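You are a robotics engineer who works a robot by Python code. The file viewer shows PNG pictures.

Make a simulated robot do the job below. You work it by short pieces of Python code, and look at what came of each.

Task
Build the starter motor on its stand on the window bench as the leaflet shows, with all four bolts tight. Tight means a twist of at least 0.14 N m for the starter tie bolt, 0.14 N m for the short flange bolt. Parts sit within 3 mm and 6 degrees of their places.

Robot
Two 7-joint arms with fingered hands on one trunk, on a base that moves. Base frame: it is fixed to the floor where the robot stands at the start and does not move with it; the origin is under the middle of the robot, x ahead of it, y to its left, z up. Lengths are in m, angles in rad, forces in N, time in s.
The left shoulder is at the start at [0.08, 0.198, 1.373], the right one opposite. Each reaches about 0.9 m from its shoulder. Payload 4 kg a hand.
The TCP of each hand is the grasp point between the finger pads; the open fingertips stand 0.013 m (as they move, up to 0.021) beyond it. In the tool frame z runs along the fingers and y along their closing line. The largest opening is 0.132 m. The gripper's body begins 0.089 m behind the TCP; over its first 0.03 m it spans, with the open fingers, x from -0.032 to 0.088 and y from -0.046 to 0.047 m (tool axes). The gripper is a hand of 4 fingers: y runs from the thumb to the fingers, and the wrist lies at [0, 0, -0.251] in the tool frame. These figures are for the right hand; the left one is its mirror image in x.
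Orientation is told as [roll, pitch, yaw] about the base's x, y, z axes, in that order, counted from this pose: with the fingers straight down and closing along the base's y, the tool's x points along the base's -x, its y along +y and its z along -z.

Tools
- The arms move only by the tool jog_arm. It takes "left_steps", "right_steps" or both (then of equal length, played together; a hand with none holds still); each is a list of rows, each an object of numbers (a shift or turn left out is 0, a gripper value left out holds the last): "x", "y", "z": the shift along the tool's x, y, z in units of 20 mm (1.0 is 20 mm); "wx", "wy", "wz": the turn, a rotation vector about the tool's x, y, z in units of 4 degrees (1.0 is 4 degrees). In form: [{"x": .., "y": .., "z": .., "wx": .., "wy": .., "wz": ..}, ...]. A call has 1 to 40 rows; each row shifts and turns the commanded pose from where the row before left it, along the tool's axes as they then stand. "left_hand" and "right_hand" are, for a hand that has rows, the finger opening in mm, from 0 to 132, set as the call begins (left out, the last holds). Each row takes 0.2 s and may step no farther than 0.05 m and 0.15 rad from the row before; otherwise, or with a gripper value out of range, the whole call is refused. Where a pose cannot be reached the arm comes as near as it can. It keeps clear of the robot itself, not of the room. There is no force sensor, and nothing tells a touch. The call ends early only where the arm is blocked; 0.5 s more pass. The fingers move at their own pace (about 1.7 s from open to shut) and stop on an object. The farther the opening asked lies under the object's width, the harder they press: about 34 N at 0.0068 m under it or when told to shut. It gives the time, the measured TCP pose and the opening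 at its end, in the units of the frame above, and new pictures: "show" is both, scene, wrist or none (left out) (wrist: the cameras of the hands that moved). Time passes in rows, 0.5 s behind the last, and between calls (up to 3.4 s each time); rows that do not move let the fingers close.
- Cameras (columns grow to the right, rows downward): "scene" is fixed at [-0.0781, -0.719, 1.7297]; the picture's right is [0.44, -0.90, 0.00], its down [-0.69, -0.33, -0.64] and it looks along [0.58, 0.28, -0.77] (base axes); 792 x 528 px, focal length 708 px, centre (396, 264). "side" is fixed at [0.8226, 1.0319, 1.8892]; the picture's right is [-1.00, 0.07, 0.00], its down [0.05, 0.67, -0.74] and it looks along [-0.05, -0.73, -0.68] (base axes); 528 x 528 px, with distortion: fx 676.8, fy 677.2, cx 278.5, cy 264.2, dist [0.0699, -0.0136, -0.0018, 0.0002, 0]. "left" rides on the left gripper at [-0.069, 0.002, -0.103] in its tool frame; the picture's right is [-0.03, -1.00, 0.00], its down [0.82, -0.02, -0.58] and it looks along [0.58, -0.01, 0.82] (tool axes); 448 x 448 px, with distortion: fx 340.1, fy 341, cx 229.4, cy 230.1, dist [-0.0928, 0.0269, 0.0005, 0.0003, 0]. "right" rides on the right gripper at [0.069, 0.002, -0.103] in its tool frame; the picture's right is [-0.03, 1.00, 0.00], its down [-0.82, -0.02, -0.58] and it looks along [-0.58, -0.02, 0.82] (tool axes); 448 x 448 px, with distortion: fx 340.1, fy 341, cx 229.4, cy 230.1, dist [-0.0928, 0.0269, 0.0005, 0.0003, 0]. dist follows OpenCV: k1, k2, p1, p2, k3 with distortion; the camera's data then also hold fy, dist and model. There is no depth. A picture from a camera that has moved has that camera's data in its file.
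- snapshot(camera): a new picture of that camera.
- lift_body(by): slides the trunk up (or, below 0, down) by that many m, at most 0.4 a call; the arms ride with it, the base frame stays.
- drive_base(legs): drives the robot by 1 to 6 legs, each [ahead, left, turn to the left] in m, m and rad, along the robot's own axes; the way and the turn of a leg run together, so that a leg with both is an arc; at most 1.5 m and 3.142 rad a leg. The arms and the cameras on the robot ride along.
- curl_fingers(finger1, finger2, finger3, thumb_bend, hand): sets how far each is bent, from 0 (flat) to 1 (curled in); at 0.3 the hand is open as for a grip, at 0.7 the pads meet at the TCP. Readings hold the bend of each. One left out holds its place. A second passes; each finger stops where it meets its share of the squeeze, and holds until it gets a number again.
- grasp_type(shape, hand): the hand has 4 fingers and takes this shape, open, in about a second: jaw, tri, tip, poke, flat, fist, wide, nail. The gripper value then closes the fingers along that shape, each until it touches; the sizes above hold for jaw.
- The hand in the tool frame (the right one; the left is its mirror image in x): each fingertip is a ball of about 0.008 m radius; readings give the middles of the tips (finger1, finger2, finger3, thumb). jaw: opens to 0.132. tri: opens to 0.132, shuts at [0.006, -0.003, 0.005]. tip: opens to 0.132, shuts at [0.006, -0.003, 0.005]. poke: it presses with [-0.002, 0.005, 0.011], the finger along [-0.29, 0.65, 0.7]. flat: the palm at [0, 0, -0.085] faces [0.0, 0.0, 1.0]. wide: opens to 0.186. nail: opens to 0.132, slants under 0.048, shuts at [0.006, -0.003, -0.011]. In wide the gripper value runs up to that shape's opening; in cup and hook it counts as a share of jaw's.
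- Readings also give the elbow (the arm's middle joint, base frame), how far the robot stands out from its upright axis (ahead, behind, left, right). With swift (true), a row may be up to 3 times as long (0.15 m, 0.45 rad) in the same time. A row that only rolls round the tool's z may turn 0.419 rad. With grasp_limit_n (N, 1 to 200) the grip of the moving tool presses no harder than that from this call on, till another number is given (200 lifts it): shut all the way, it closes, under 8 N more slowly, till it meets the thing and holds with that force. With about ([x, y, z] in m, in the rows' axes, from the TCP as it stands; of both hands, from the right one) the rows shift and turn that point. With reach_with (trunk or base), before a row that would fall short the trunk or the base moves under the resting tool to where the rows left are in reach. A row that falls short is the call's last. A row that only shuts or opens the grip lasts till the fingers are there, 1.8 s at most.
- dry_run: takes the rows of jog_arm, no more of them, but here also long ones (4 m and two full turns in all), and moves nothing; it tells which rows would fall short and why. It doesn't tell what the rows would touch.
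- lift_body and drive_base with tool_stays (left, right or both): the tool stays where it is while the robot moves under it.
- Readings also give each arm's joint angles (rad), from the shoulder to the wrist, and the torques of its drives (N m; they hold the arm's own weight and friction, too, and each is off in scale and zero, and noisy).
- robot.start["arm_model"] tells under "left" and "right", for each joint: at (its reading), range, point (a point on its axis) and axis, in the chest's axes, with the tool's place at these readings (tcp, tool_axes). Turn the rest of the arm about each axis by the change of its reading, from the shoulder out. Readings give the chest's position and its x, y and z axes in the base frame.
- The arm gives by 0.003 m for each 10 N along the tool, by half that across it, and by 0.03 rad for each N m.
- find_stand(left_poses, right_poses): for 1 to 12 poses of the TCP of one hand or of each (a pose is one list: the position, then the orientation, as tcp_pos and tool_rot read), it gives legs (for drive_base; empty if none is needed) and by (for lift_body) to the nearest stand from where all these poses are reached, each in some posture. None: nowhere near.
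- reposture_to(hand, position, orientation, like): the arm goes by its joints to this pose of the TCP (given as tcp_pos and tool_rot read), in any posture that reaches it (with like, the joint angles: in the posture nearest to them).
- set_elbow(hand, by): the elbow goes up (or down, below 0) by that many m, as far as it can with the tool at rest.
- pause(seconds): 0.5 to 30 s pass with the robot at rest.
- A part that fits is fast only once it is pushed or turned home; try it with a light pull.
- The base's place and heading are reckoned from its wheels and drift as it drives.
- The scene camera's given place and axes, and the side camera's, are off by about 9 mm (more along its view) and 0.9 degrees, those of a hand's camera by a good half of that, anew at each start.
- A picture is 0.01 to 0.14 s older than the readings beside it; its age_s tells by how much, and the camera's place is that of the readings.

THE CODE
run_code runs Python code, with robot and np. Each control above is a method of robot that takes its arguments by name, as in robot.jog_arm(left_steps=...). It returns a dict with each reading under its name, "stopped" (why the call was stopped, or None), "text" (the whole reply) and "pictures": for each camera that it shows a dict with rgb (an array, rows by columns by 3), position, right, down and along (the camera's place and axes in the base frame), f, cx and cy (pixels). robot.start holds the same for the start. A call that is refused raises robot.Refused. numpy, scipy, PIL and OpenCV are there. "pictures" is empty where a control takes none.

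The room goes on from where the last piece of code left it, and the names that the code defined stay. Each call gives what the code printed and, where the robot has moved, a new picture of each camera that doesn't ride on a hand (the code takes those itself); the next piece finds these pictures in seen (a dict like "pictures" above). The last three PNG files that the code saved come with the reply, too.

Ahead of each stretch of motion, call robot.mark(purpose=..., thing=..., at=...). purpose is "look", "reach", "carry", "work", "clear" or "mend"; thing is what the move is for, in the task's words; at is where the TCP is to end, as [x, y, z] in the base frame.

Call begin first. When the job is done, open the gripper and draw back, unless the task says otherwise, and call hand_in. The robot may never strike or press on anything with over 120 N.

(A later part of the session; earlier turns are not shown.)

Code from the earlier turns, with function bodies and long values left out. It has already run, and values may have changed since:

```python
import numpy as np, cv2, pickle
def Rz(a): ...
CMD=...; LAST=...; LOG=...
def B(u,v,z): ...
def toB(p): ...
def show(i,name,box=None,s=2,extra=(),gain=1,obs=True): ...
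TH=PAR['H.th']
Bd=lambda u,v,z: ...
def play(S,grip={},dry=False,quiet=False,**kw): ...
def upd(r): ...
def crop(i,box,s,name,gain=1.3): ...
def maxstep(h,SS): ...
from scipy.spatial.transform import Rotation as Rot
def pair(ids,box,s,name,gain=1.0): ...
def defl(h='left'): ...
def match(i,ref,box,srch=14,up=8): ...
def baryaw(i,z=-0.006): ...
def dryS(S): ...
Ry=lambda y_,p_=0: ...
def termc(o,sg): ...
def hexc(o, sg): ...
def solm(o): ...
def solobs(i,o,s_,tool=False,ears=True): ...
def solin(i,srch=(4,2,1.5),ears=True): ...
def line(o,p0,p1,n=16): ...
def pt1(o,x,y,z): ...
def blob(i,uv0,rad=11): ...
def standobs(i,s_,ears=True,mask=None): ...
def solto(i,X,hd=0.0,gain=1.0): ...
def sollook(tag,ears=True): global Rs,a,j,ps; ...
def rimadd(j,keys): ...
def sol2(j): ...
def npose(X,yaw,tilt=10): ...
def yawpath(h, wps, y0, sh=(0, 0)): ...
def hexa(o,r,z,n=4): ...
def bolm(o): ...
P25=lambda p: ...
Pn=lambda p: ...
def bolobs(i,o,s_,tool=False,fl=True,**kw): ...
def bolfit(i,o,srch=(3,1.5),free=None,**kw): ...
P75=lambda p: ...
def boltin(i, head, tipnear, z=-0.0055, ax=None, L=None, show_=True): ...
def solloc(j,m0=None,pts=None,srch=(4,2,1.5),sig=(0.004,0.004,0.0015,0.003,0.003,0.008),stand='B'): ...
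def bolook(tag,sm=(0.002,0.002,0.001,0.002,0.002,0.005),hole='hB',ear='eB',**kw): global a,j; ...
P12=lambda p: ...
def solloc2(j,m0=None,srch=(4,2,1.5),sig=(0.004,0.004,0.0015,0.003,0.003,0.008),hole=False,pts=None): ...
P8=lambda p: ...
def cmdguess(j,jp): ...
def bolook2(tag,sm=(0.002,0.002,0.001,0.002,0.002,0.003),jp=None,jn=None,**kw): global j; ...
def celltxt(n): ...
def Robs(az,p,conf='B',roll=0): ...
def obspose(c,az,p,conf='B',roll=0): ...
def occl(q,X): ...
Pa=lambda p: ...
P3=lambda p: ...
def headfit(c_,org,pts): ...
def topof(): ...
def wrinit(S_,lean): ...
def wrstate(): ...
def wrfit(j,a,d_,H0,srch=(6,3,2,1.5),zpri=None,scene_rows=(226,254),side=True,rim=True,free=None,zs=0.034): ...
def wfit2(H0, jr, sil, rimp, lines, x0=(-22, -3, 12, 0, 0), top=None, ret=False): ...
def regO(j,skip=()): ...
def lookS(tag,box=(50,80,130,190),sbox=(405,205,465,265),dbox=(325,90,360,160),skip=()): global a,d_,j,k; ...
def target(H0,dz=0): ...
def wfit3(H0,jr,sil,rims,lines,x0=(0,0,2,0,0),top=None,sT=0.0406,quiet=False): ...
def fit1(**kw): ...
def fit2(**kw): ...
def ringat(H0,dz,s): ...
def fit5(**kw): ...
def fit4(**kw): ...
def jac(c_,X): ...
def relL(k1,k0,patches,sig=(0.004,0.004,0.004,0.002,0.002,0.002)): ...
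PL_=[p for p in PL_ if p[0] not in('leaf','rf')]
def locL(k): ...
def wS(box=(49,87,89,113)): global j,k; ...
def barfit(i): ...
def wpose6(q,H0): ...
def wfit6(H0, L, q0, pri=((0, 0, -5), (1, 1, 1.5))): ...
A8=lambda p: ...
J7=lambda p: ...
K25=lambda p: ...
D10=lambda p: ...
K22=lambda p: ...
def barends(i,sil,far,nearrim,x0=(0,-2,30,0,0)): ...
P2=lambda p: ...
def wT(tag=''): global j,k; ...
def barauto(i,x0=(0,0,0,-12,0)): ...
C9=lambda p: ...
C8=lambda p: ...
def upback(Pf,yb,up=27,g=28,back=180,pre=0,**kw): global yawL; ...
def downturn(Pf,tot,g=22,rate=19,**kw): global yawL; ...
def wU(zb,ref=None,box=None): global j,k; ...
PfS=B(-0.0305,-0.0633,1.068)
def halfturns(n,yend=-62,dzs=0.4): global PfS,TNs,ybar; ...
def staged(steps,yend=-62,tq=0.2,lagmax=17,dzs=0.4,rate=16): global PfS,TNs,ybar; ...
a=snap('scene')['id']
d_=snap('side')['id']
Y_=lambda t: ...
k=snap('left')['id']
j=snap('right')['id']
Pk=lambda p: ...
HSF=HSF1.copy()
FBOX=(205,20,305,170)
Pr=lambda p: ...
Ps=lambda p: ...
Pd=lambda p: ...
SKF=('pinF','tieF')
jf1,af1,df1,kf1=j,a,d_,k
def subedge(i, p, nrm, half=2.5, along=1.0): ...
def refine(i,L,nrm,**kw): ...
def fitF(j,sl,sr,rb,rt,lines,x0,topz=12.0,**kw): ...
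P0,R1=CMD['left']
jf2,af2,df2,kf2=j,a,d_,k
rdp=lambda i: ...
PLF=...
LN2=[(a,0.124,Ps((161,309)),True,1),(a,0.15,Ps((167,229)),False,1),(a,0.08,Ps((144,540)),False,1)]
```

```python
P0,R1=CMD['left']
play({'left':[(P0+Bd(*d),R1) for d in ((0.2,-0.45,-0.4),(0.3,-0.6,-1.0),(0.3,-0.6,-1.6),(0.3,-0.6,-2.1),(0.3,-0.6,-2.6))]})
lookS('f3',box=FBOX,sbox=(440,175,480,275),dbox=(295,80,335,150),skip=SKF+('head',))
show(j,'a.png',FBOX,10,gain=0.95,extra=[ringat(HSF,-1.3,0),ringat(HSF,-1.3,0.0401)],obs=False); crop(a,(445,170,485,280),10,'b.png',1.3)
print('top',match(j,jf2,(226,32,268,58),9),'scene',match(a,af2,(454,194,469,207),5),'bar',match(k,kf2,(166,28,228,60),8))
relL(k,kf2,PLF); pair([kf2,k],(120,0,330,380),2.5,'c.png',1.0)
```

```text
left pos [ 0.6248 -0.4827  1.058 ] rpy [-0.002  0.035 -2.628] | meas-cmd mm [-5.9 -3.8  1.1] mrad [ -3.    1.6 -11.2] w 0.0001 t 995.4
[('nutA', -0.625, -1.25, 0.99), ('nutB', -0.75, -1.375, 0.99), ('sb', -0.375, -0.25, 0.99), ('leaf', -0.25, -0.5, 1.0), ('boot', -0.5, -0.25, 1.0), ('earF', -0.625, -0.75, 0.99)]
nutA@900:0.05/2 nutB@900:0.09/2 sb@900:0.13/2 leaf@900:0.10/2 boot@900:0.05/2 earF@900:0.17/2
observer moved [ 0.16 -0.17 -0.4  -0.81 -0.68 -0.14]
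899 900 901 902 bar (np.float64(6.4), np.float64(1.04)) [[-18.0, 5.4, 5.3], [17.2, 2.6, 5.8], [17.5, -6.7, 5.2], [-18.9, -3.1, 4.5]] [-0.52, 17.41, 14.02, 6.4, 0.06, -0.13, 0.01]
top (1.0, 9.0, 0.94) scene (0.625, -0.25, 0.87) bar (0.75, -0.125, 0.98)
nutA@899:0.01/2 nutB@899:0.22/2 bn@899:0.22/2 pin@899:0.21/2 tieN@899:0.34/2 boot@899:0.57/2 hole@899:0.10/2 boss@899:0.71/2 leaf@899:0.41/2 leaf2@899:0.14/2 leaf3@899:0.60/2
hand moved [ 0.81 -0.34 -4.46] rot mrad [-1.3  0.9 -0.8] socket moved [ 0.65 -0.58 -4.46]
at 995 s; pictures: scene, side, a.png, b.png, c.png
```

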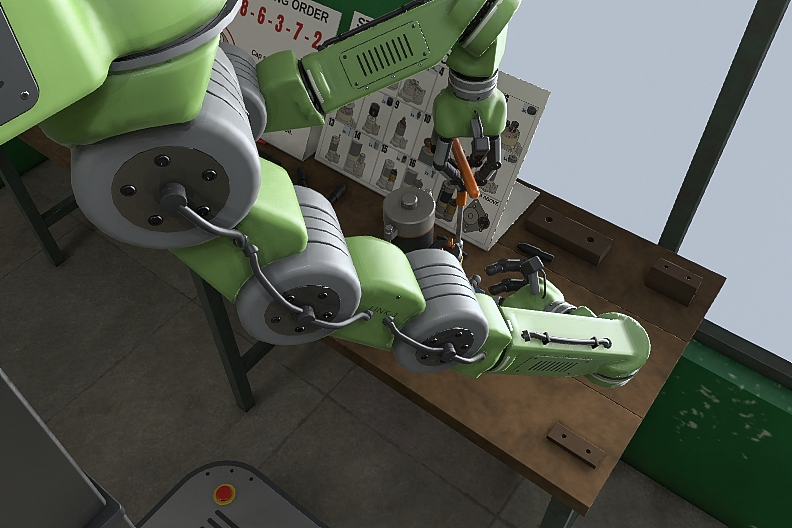

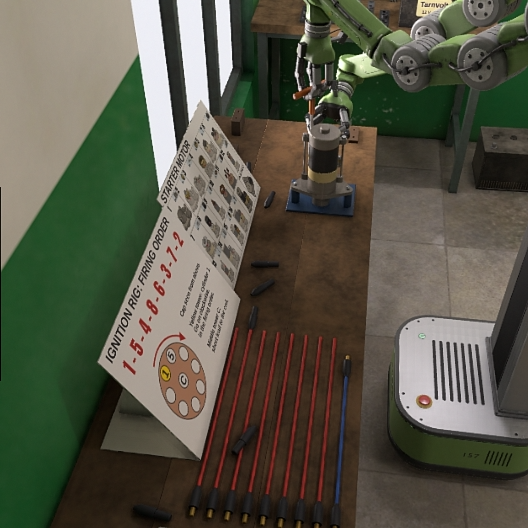

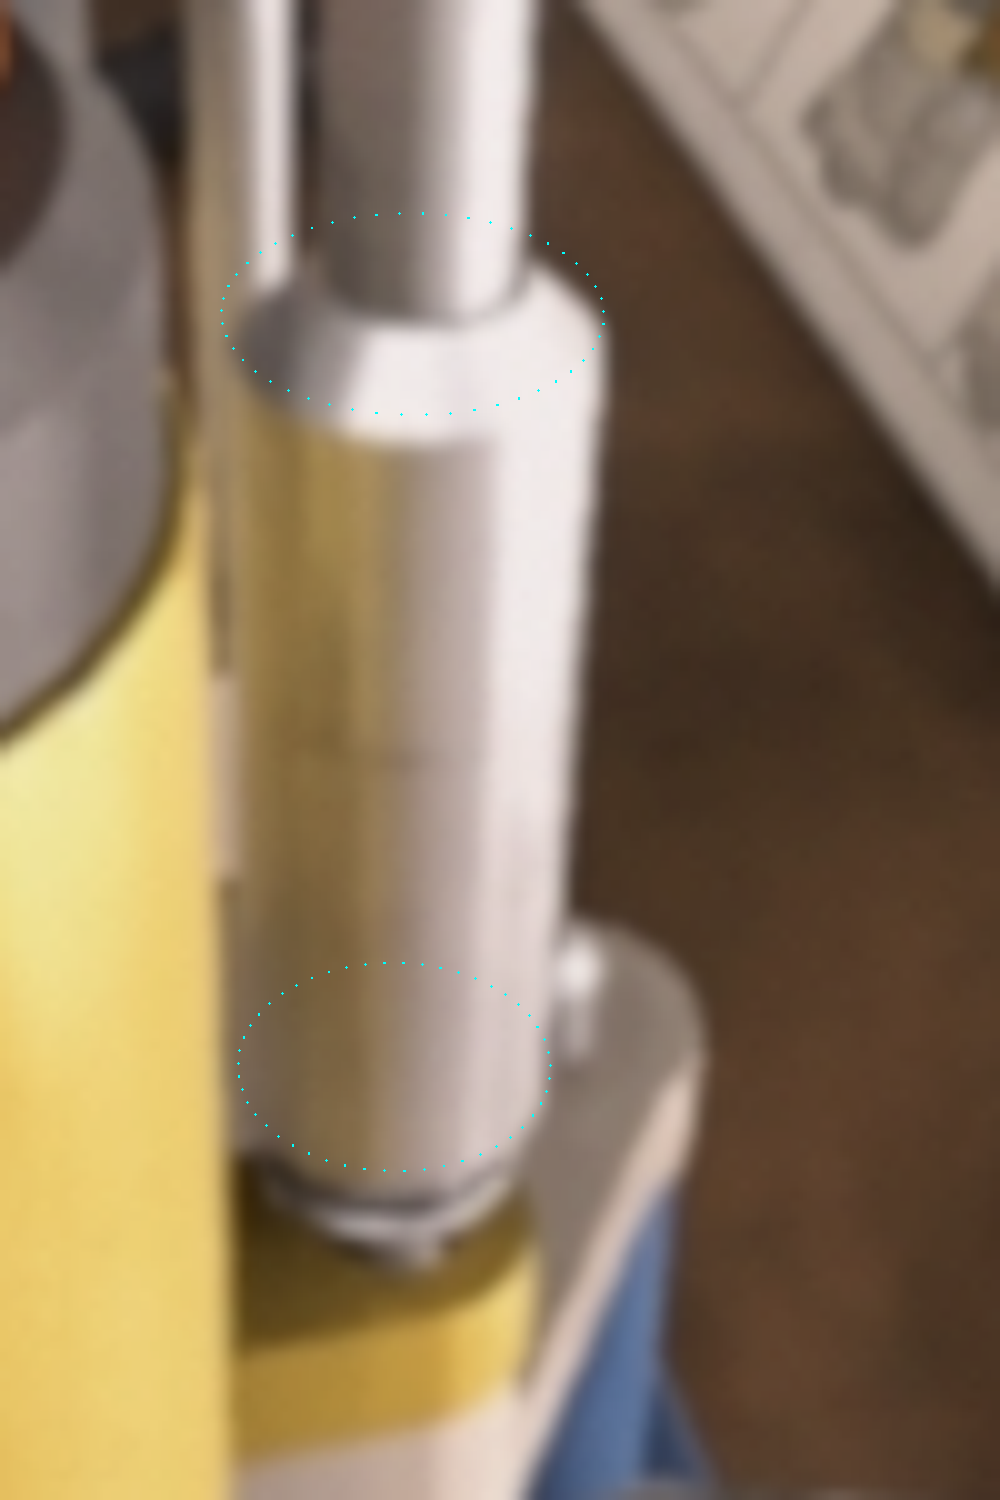

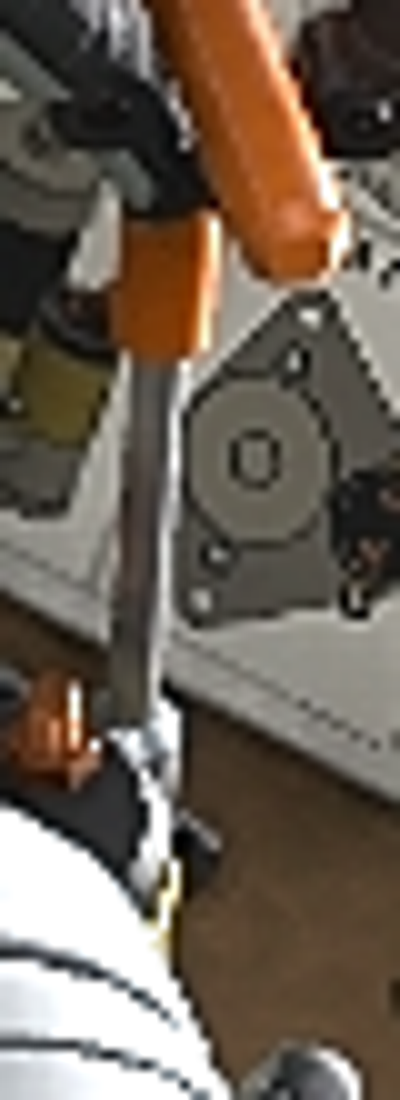

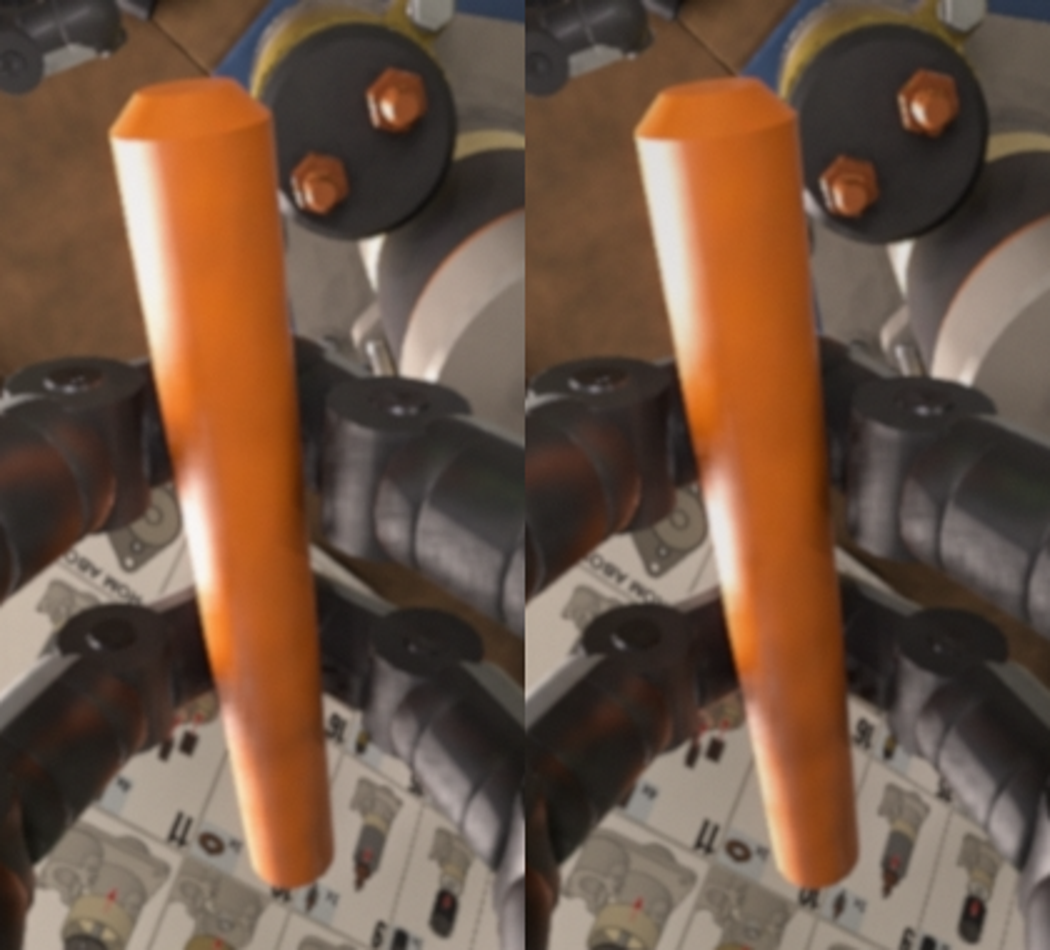

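```python
P0,R1=CMD['left']; jf3=j; Pm=B(0.0427,-0.0610,1.0515); print(toB(P0))
Rm_=Y_(223.5); Rh=(Rot.from_matrix(R1)*Rot.from_rotvec(0.5*(Rot.from_matrix(R1).inv()*Rot.from_matrix(Rm_)).as_rotvec())).as_matrix()
play({'left':[(P0+Bd(0,-0.1,-1.4),R1),(P0+Bd(0,-0.4,-2.9),R1),(P0+Bd(0,-0.8,-4.3),Rh),(Pm,Rm_)]}); yawL=223.5
lookS('far seated',box=FBOX,sbox=(440,175,480,275),dbox=(295,80,335,150),skip=SKF+('head','earF'))
show(j,'a.png',FBOX,8,gain=0.95,extra=[ringat(HSF,-6.9,0),ringat(HSF,-6.9,0.0401)],obs=False)
print('top',match(j,jf3,(226,42,268,68),14),baryaw(k,-0.011)); crop(k,(60,0,400,400),2,'b.png')
```

```text
[ 0.0427 -0.0597  1.0569]
left pos [ 0.6251 -0.4842  1.0526] rpy [ 0.005  0.004 -2.594] | meas-cmd mm [-5.3 -4.1  1.1] mrad [-2.2 -6.  -8.6] w 0.0001 t 996.9
[('nutA', -0.375, -1.25, 0.99), ('nutB', -0.5, -1.25, 0.99), ('sb', -0.375, -0.375, 1.0), ('leaf', -0.25, -0.375, 1.0), ('boot', -0.375, -0.25, 1.0)]
nutA@904:0.03/2 nutB@904:0.05/2 sb@904:0.03/2 leaf@904:0.03/2 boot@904:0.04/2
observer moved [ 0.08 -0.12 -0.37 -0.97 -0.86 -0.31]
903 904 905 906 bar (np.float64(7.0), np.float64(1.52)) [[-18.0, 5.4, 5.3], [17.2, 2.6, 5.8], [17.5, -6.7, 5.2], [-18.9, -3.1, 4.5]] [-0.64, 16.94, 13.37, 5.78, 0.09, -0.04, -0.05]
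top (0.0, 8.875, 0.99) (np.float64(7.0), np.float64(1.32))
at 997 s; pictures: scene, side, c.png, a.png, b.png
```

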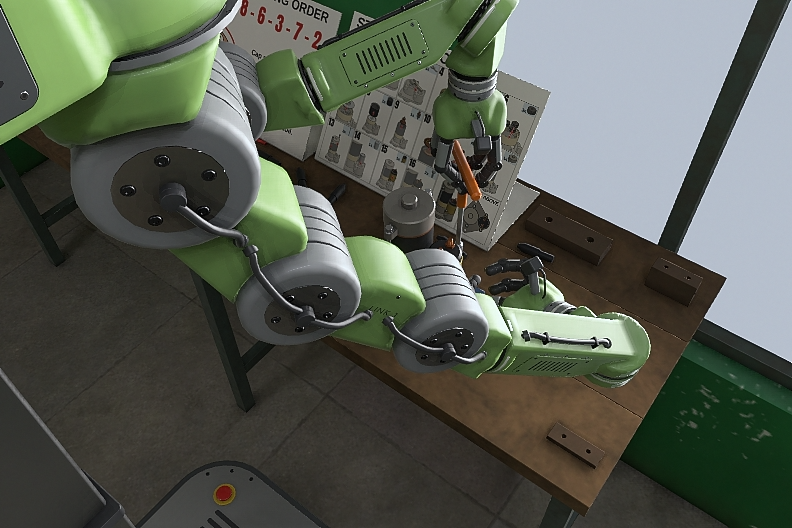

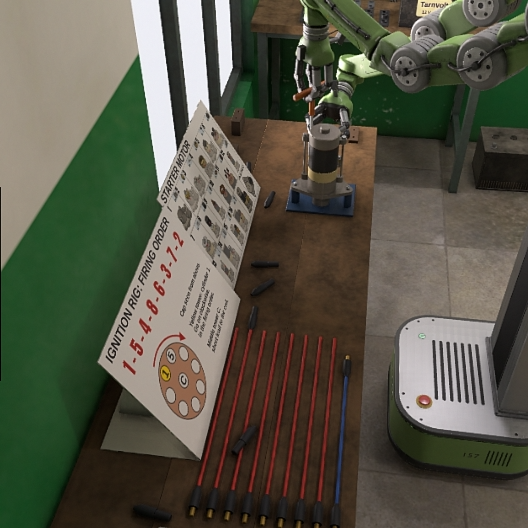

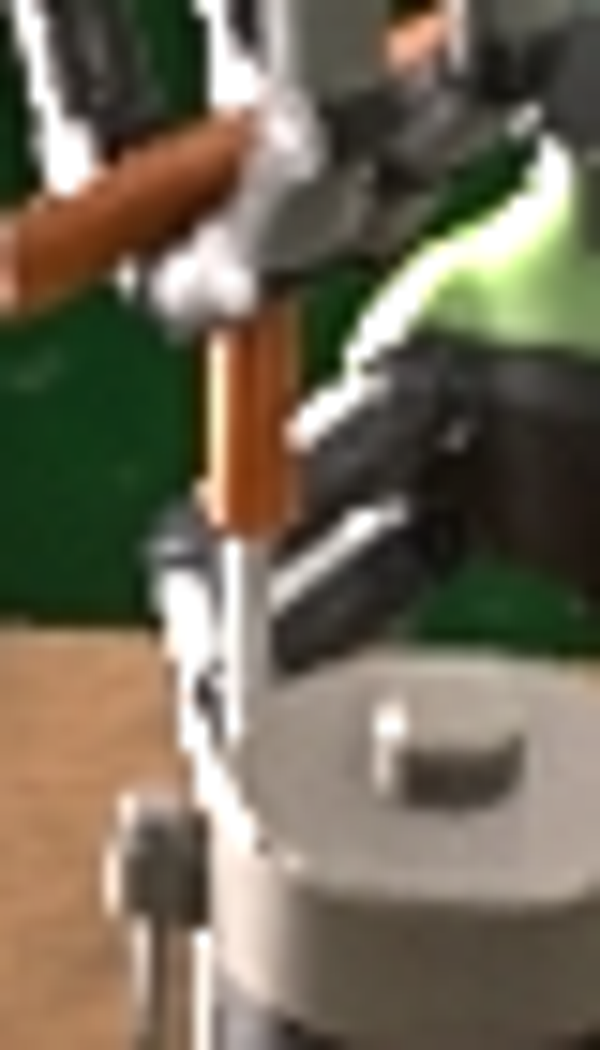

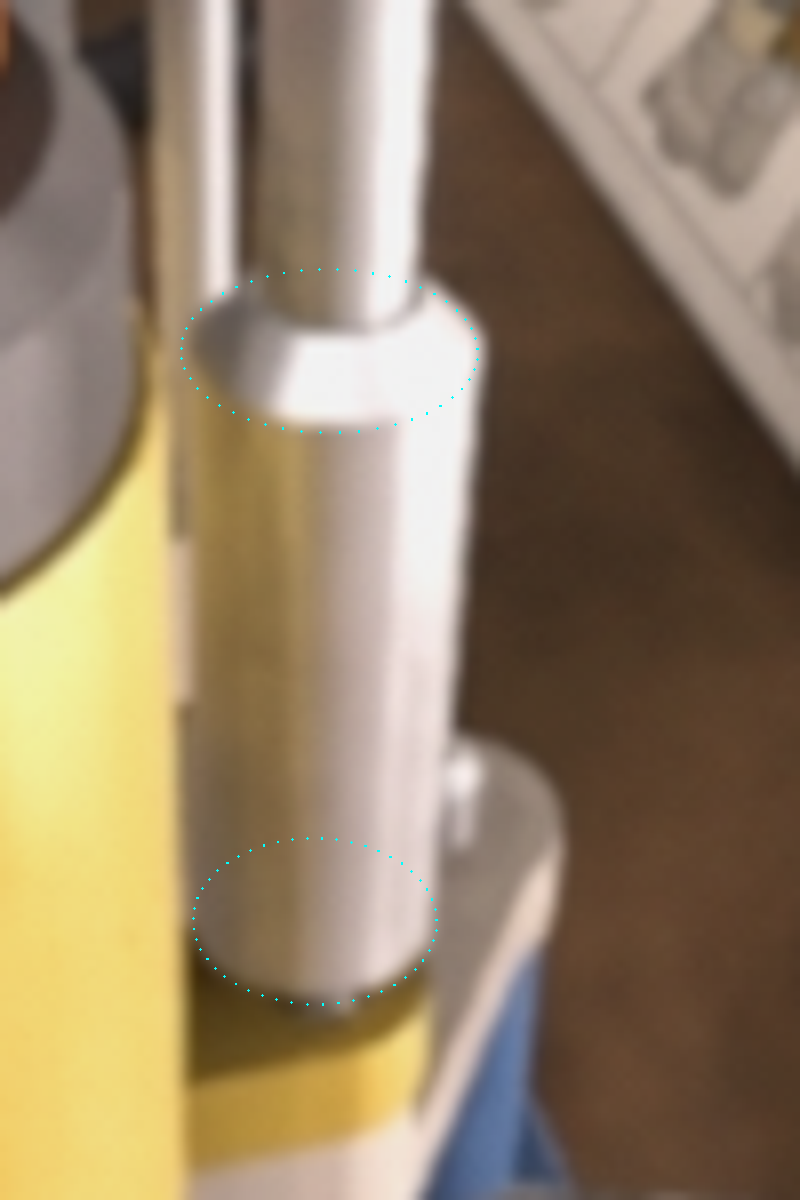

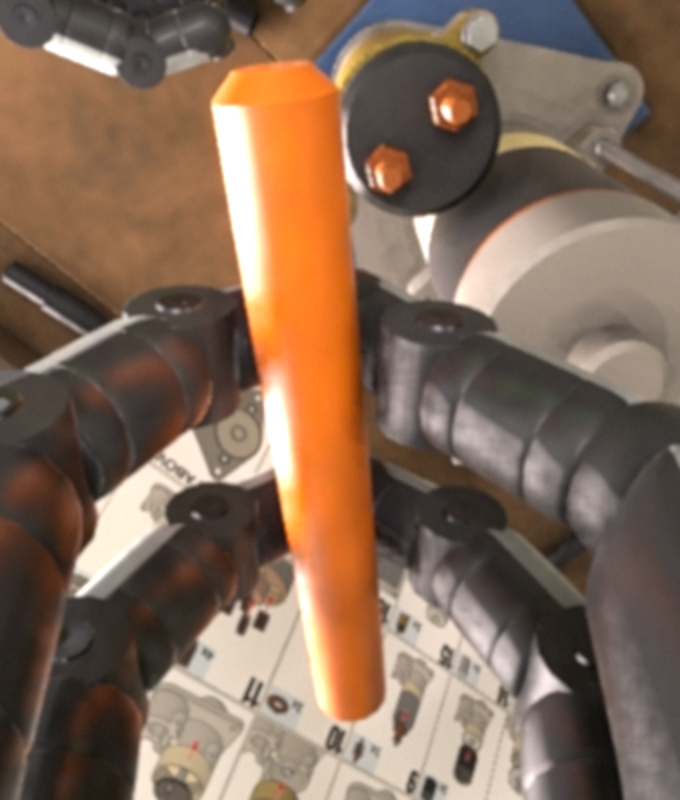

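```python
PfN_=PfS.copy(); PfS=B(0.0422,-0.0622,1.068); jS=j; SBOX=(227,52,268,78); OBOX=(165,12,207,42)
robot.mark(purpose='work',thing='turn the far short flange bolt in',at=PfS.tolist())
P0=CMD['left'][0].copy(); Rk=Y_(229.5)
S=[(P0,Y_(226.5)),(P0,Rk),(P0+(PfS-P0)*0.35,Rk),(P0+(PfS-P0)*0.75,Rk),(PfS,Rk)]
tot=229.5+62; n=19; fr=np.ones(n); fr[0]=0.45; fr[1]=0.85; fr[-1]=0.55
S+=[(PfS,Y_(229.5-tot*f)) for f in np.cumsum(fr)/fr.sum()]
print(maxstep('left',S)); r=dryS({'left':S})
play({'left':S},{'left':22},grasp_limit_n=14); yawL=-62
by,d,sc=wU(0.005); wU.last=d; ybar=yawL+by[0]; TNs=230.5-ybar; print(TNs,LAST['left_joint angles'],LAST["left joints allow a turn about the tool's z of"])
crop(k,(60,0,400,380),2.5,'a.png'); pair([jS,j],(205,20,305,170),6,'b.png',1.0)
```

```text
[np.float64(0.006620453156695481), np.float64(0.2850215557178425)]
every row is in reach
left pos [ 0.623  -0.4851  1.0692] rpy [-0.002 -0.001 -1.299] | meas-cmd mm [-6.7 -3.9  1.2] mrad [ -1.5   1.6 -13.9] w 0.021 t 1002.1
yaw -62 bar (10.8, -0.23) J7 -0.05 defl (38.2, 37.7) socket px (-0.875, 2.5) 0.99 None t 1002.1
281.7 [-0.688, 0.618, 0.815, 0.304, 2.396, 2.152, -2.723] [0.349, -5.934]
at 1002 s; pictures: scene, side, a.png, b.png
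```

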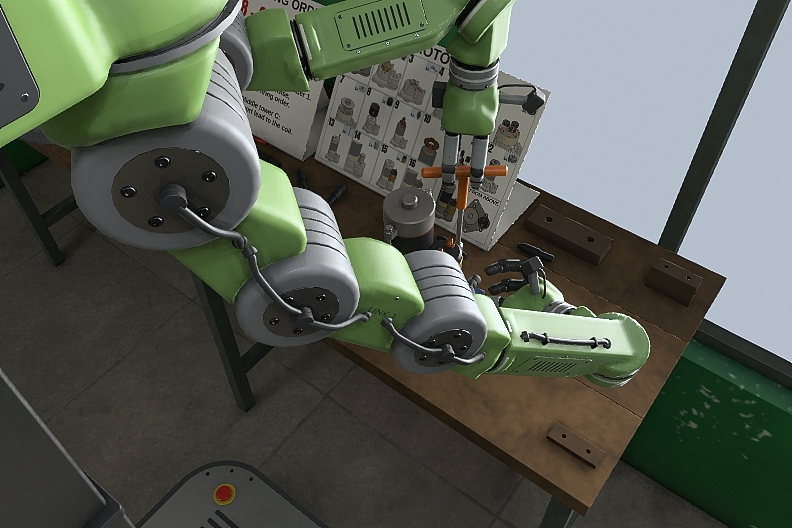

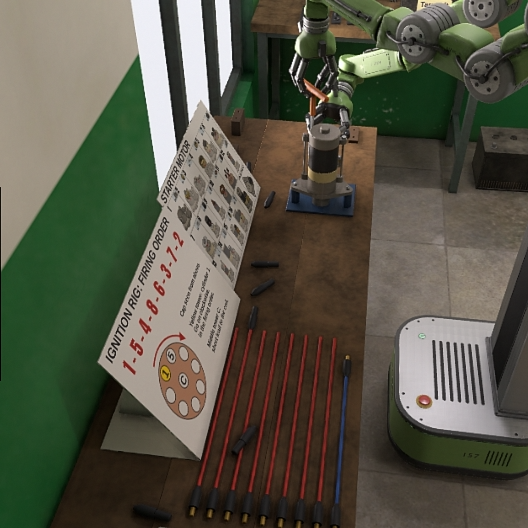

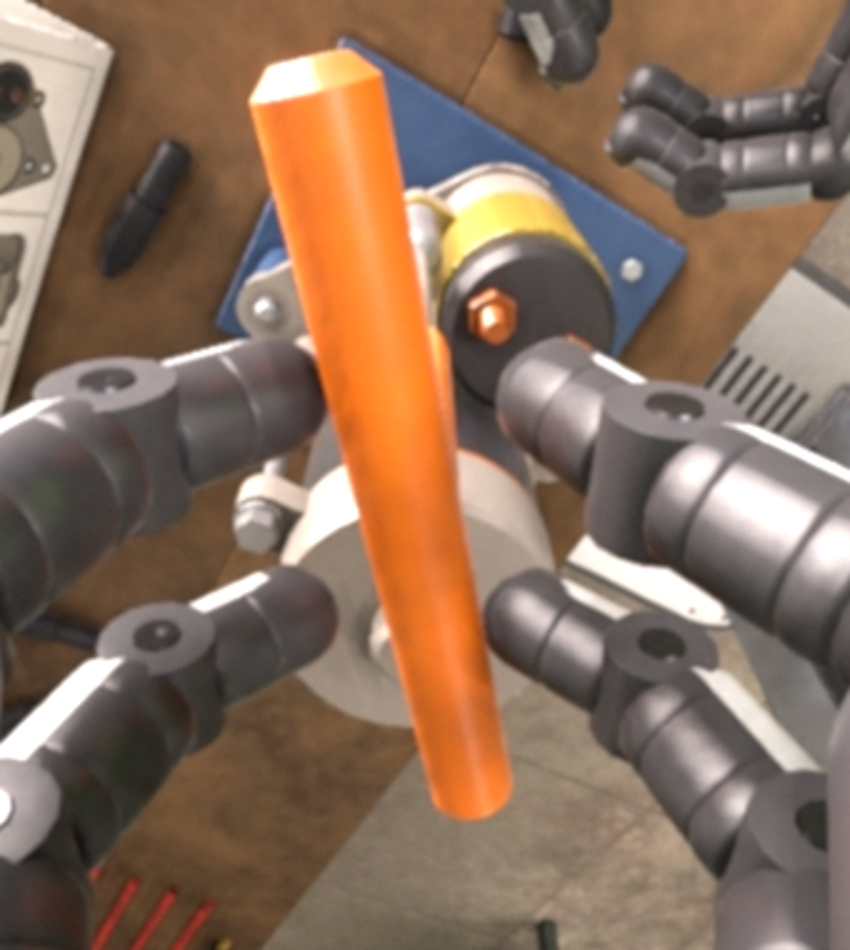

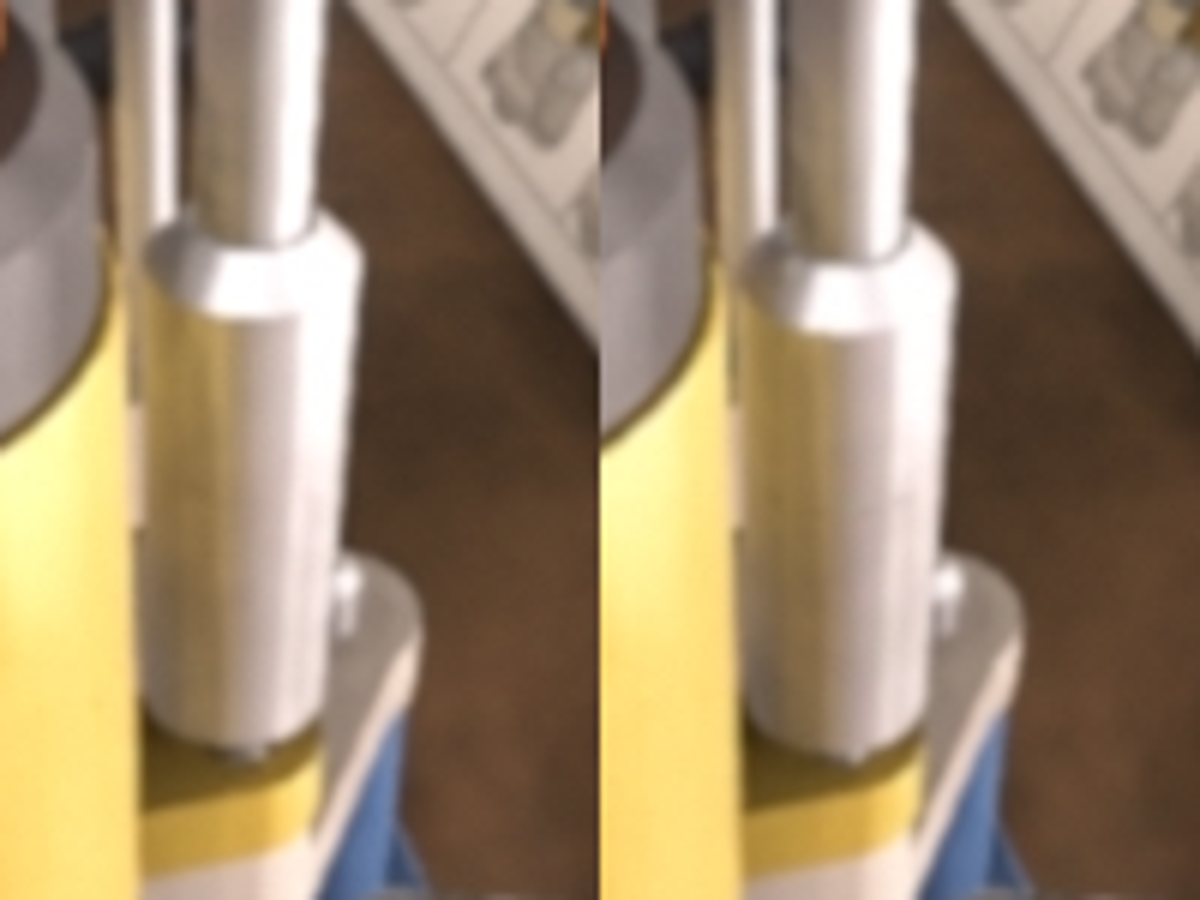

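```python
ok=halfturns(2); print(ok,TNs,toB(PfS))
crop(k,(60,0,400,380),2,'a.png'); pair([jS,j],(205,20,305,170),5,'b.png',1.0)
```

```text
yaw 128.8 bar (0.7, 1.02) J7 -0.07 defl (44.8, 44.2) socket px (-1.0, 2.625) 0.99 None t 1005.7
yaw -62.0 bar (11.8, 0.08) J7 -0.01 defl (38.8, 38.0) socket px (-0.875, 3.625) 0.98 None t 1009.3
turned 461 chest 1.4321999999999997
yaw 129.8 bar (-0.6, 2.23) J7 -0.02 defl (43.0, 44.1) socket px (-1.25, 3.625) 0.98 None t 1012.9
yaw -62.0 bar (11.3, -0.43) J7 -0.01 defl (39.2, 38.4) socket px (-1.0, 4.875) 0.99 None t 1016.5
turned 641 chest 1.4321999999999997
True 641.2 [ 0.0422 -0.0622  1.0672]
at 1017 s; pictures: scene, side, a.png, b.png
```

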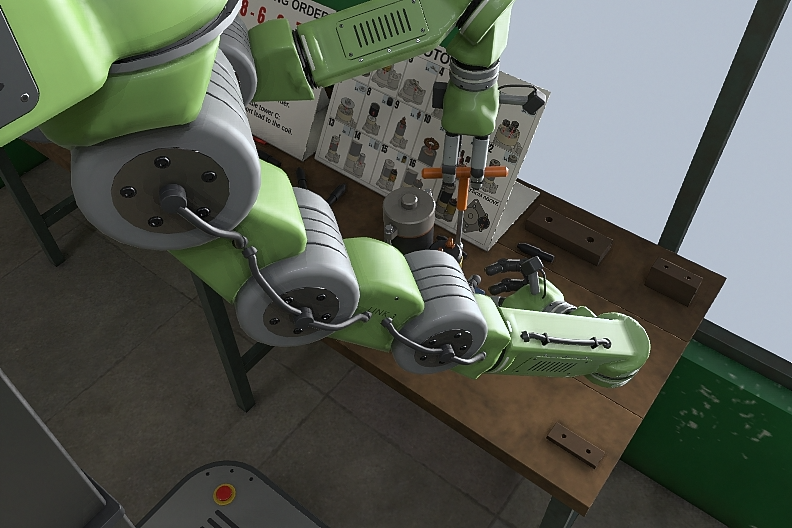

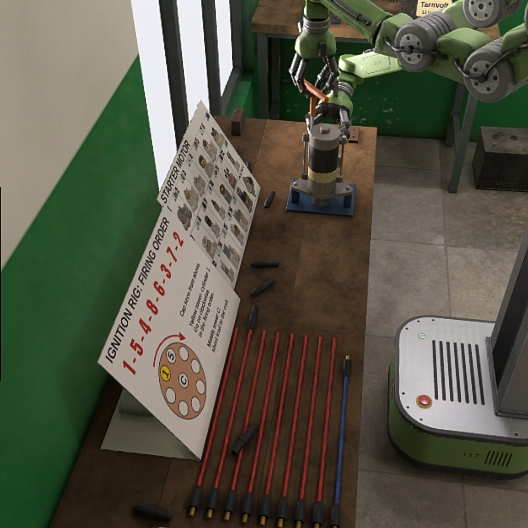

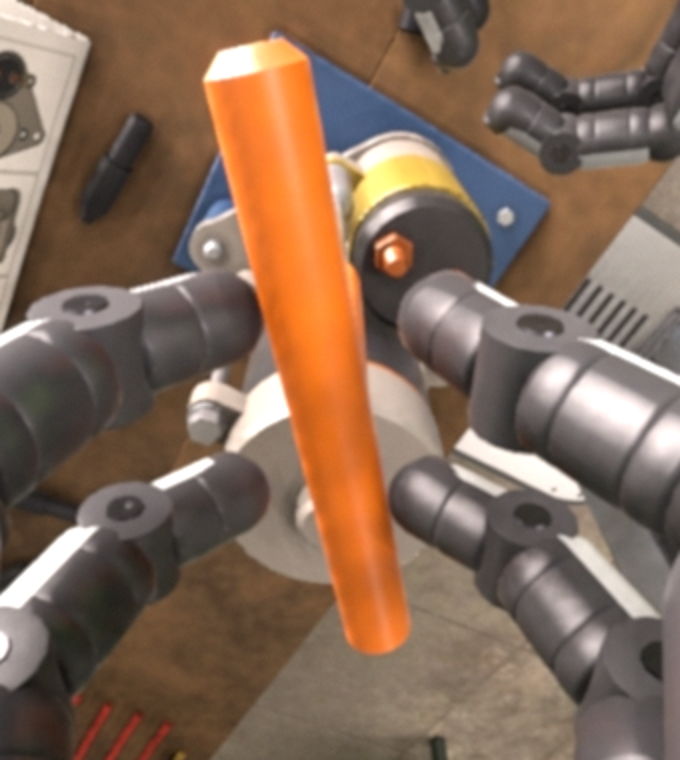

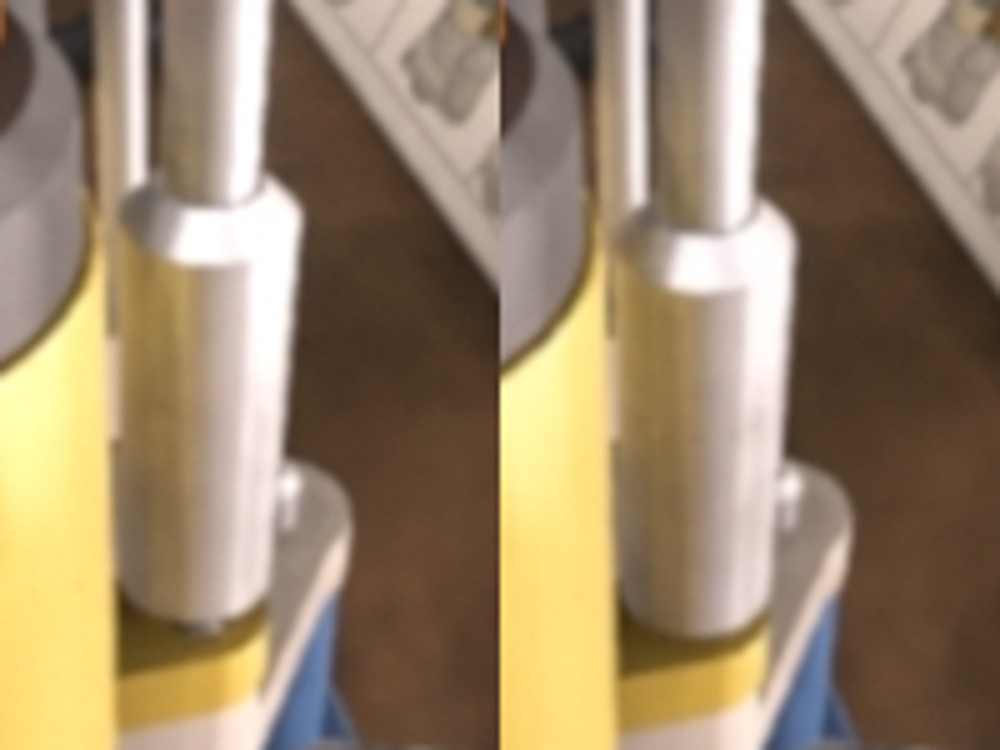

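```python
ok=halfturns(4); print(ok,TNs,toB(PfS))
crop(k,(60,0,400,380),2,'a.png'); pair([jS,j],(205,20,305,170),5,'b.png',1.0)
```

```text
yaw 129.3 bar (-0.5, 2.71) J7 0.0 defl (45.0, 43.2) socket px (-1.25, 4.625) 0.99 None t 1020.3
yaw -62.0 bar (11.7, -0.25) J7 -0.06 defl (37.9, 38.6) socket px (-1.125, 5.75) 0.98 None t 1023.9
turned 821 chest 1.4304999999999999
yaw 129.7 bar (0.2, 0.37) J7 0.02 defl (43.2, 43.7) socket px (-1.375, 5.875) 0.98 None t 1027.6
yaw -62.0 bar (11.1, -0.59) J7 -0.02 defl (38.8, 38.5) socket px (-1.125, 6.875) 0.99 None t 1031.3
turned 1001 chest 1.4280999999999997
yaw 129.1 bar (0.0, 1.44) J7 -0.09 defl (43.7, 44.1) socket px (-1.25, 7.0) 0.98 None t 1034.9
yaw -62.0 bar (11.1, -0.23) J7 -0.02 defl (37.6, 38.8) socket px (-1.25, 8.0) 0.98 None t 1038.5
turned 1181 chest 1.4278999999999997
yaw 129.1 bar (0.5, 0.75) J7 -0.07 defl (44.0, 43.3) socket px (-1.5, 8.0) 0.98 None t 1042.1
yaw -62.0 bar (11.4, -0.2) J7 -0.01 defl (38.3, 37.6) socket px (-1.0, 9.0) 0.98 None t 1045.8
turned 1361 chest 1.4284999999999999
True 1361.1000000000001 [ 0.0422 -0.0622  1.0656]
at 1046 s; pictures: scene, side, a.png, b.png
```

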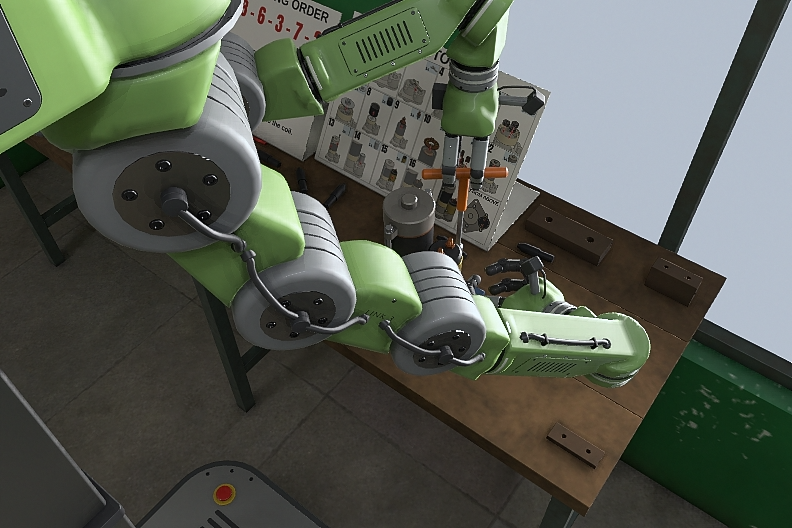

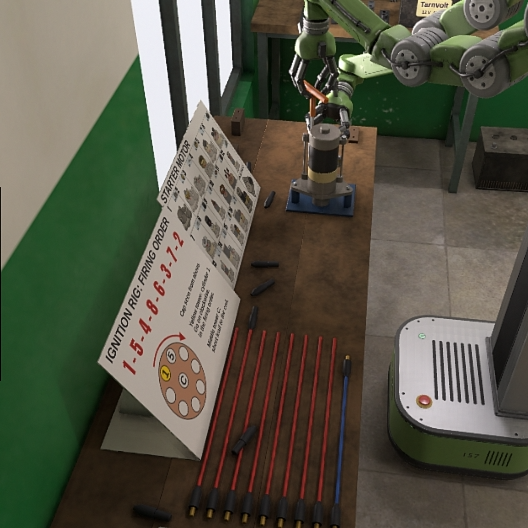

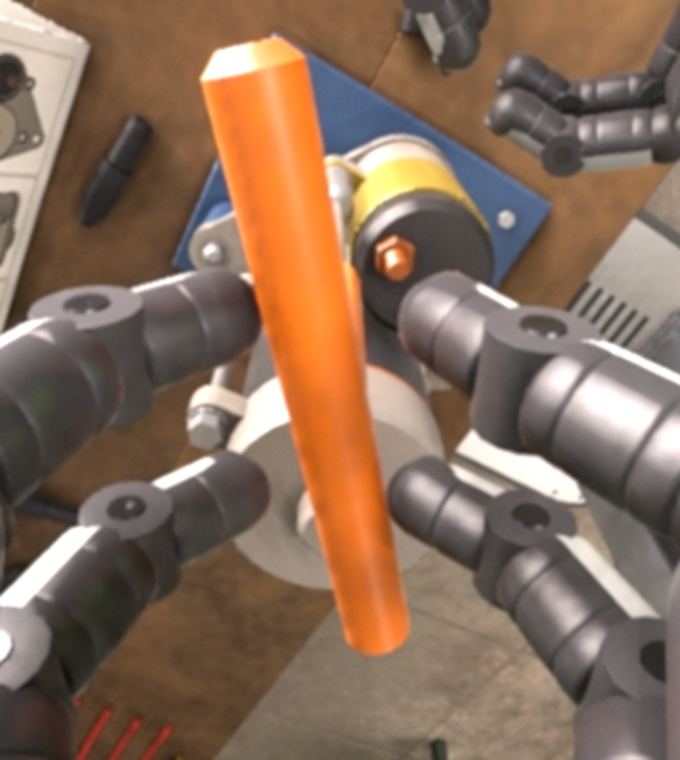

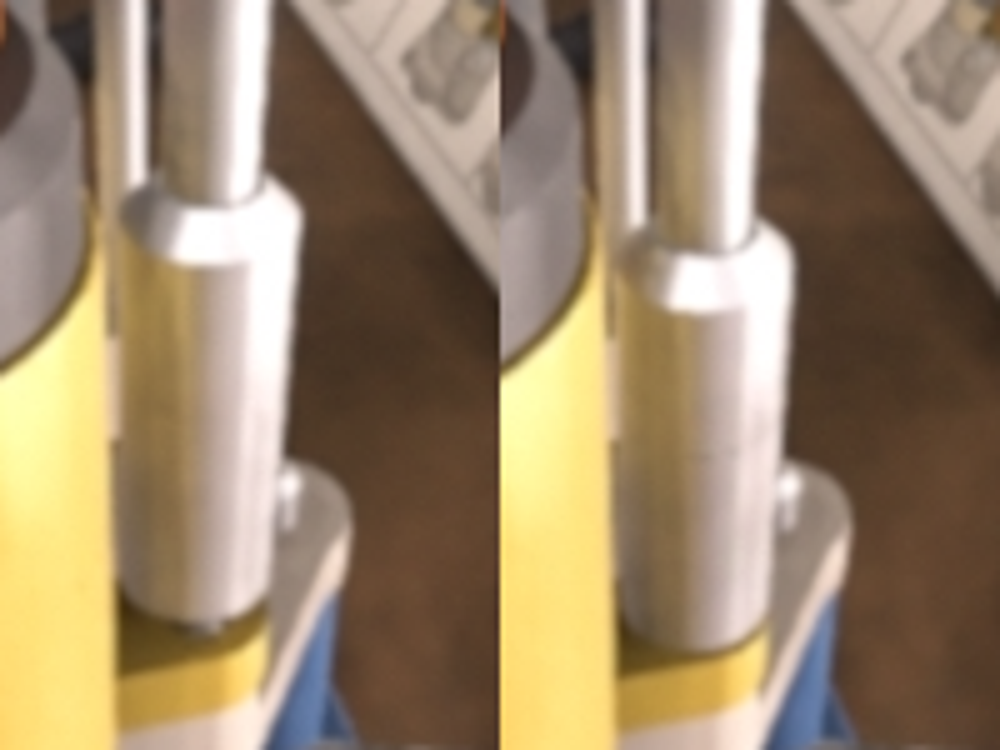

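```python
robot.mark(purpose='work',thing='tighten the far short flange bolt',at=PfS.tolist())
r_=staged([100,40,25,26],tq=0.17,lagmax=19,rate=14); print(r_,TNs,yawL)
crop(k,(60,0,400,380),2,'a.png'); pair([jS,j],(205,20,305,170),5,'b.png',1.0)
```

```text
yaw 129.4 bar (0.1, 1.2) J7 -0.05 defl (43.5, 44.2) socket px (-1.375, 9.125) 0.98 None t 1049.4
yaw 29.4 bar (13.8, -1.9) J7 -0.08 defl (39.4, 38.6) socket px (-1.125, 8.875) 0.98 None t 1052.6
   turned 1447
yaw -10.6 bar (16.3, -1.11) J7 -0.17 defl (40.2, 38.6) socket px (-1.25, 9.0) 0.98 None t 1053.7
   turned 1485
yaw -35.6 bar (18.3, 0.03) J7 -0.23 defl (40.3, 38.6) socket px (-1.25, 9.0) 0.98 None t 1054.6
   turned 1508
True 1507.8000000000002 -35.599999999999994
at 1055 s; pictures: scene, side, a.png, b.png
```

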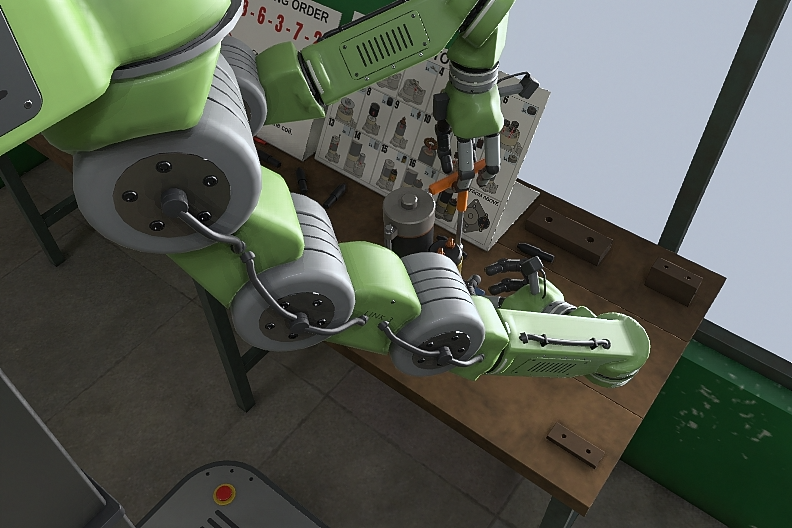

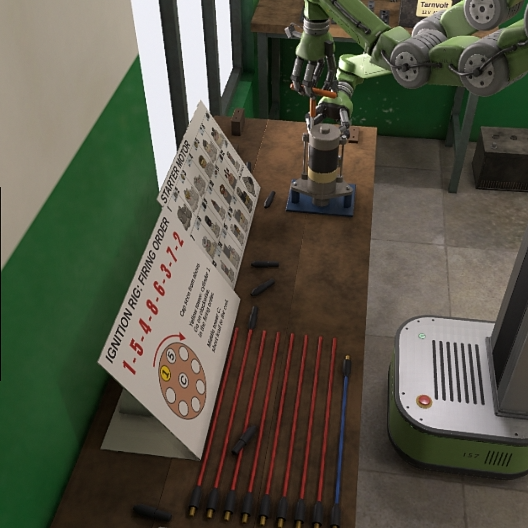

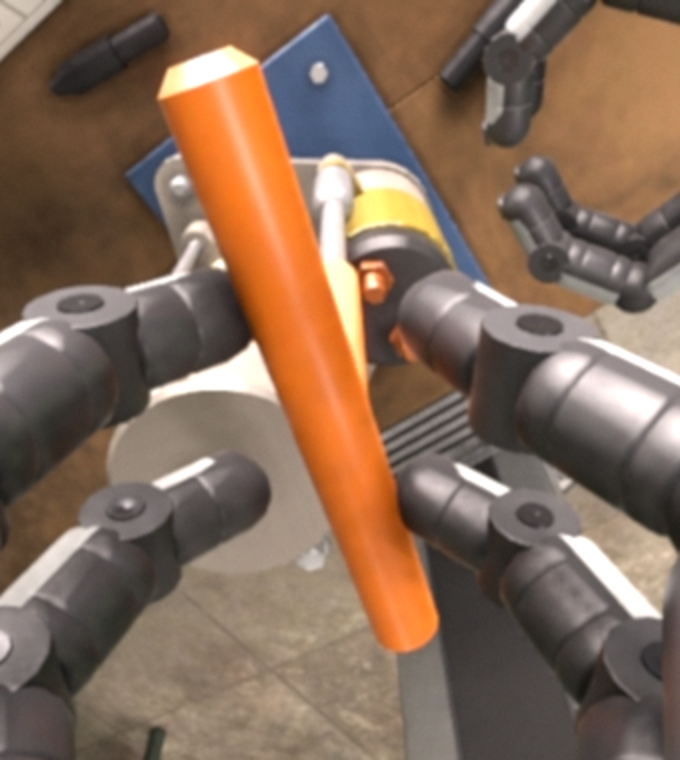

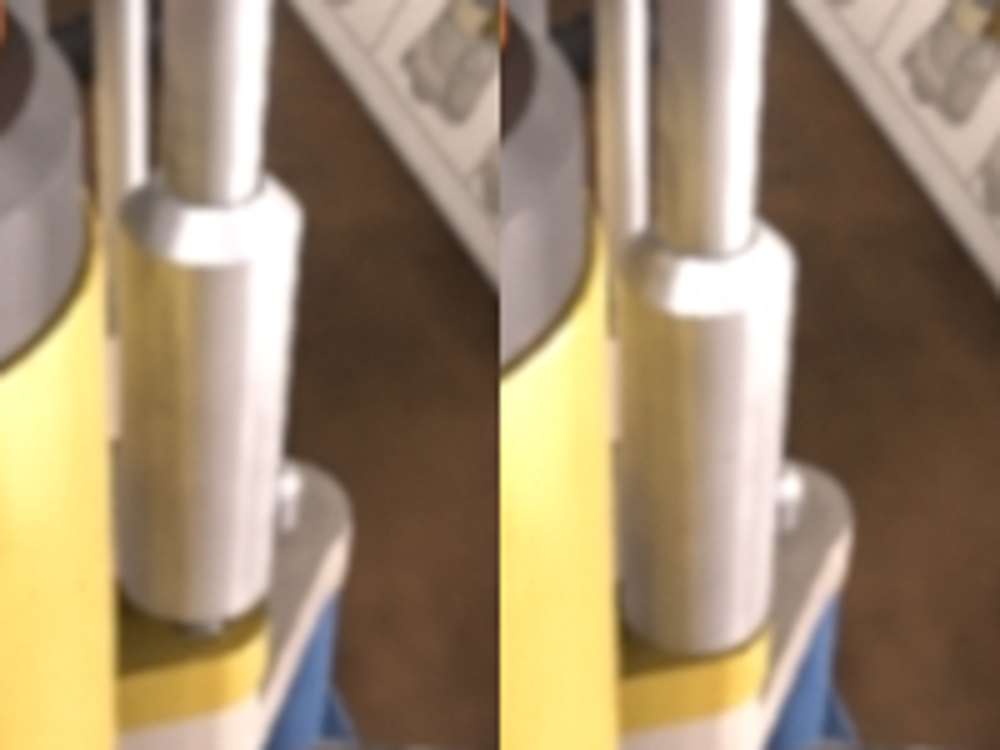

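```python
r_=staged([24],tq=0.3,lagmax=23,rate=8); print(r_,TNs,yawL)
vals=[]
for i in range(2):
    r=robot.pause(seconds=0.5); upd(r); vals.append((r['left_joint torques'][6],tuple(map(float,defl()))))
print(vals); regO(j,skip=('pinF','tieF','head','earF'))
crop(k,(60,0,400,380),2,'a.png'); crop(j,(20,0,320,200),3.5,'b.png',1.0)
```

```text
yaw -59.6 bar (18.4, 0.1) J7 -0.33 defl (40.4, 38.6) socket px (-1.125, 9.125) 0.98 None t 1056.5
   turned 1532
True 1531.7000000000003 -59.599999999999994
[(-0.34, (40.4, 38.6)), (-0.35, (39.7, 38.6))]
[('nutA', -0.375, -0.625, 1.0), ('nutB', -0.5, -0.75, 0.99), ('sb', -0.375, -0.25, 1.0), ('leaf', -0.25, -0.375, 0.99), ('boot', -0.5, -0.125, 1.0)]
nutA@942:0.05/2 nutB@942:0.07/2 sb@942:0.00/2 leaf@942:0.08/2 boot@942:0.07/2
observer moved [ 0.15 -0.   -0.22 -1.7  -0.63 -0.26]
at 1057 s; pictures: scene, side, a.png, b.png
```

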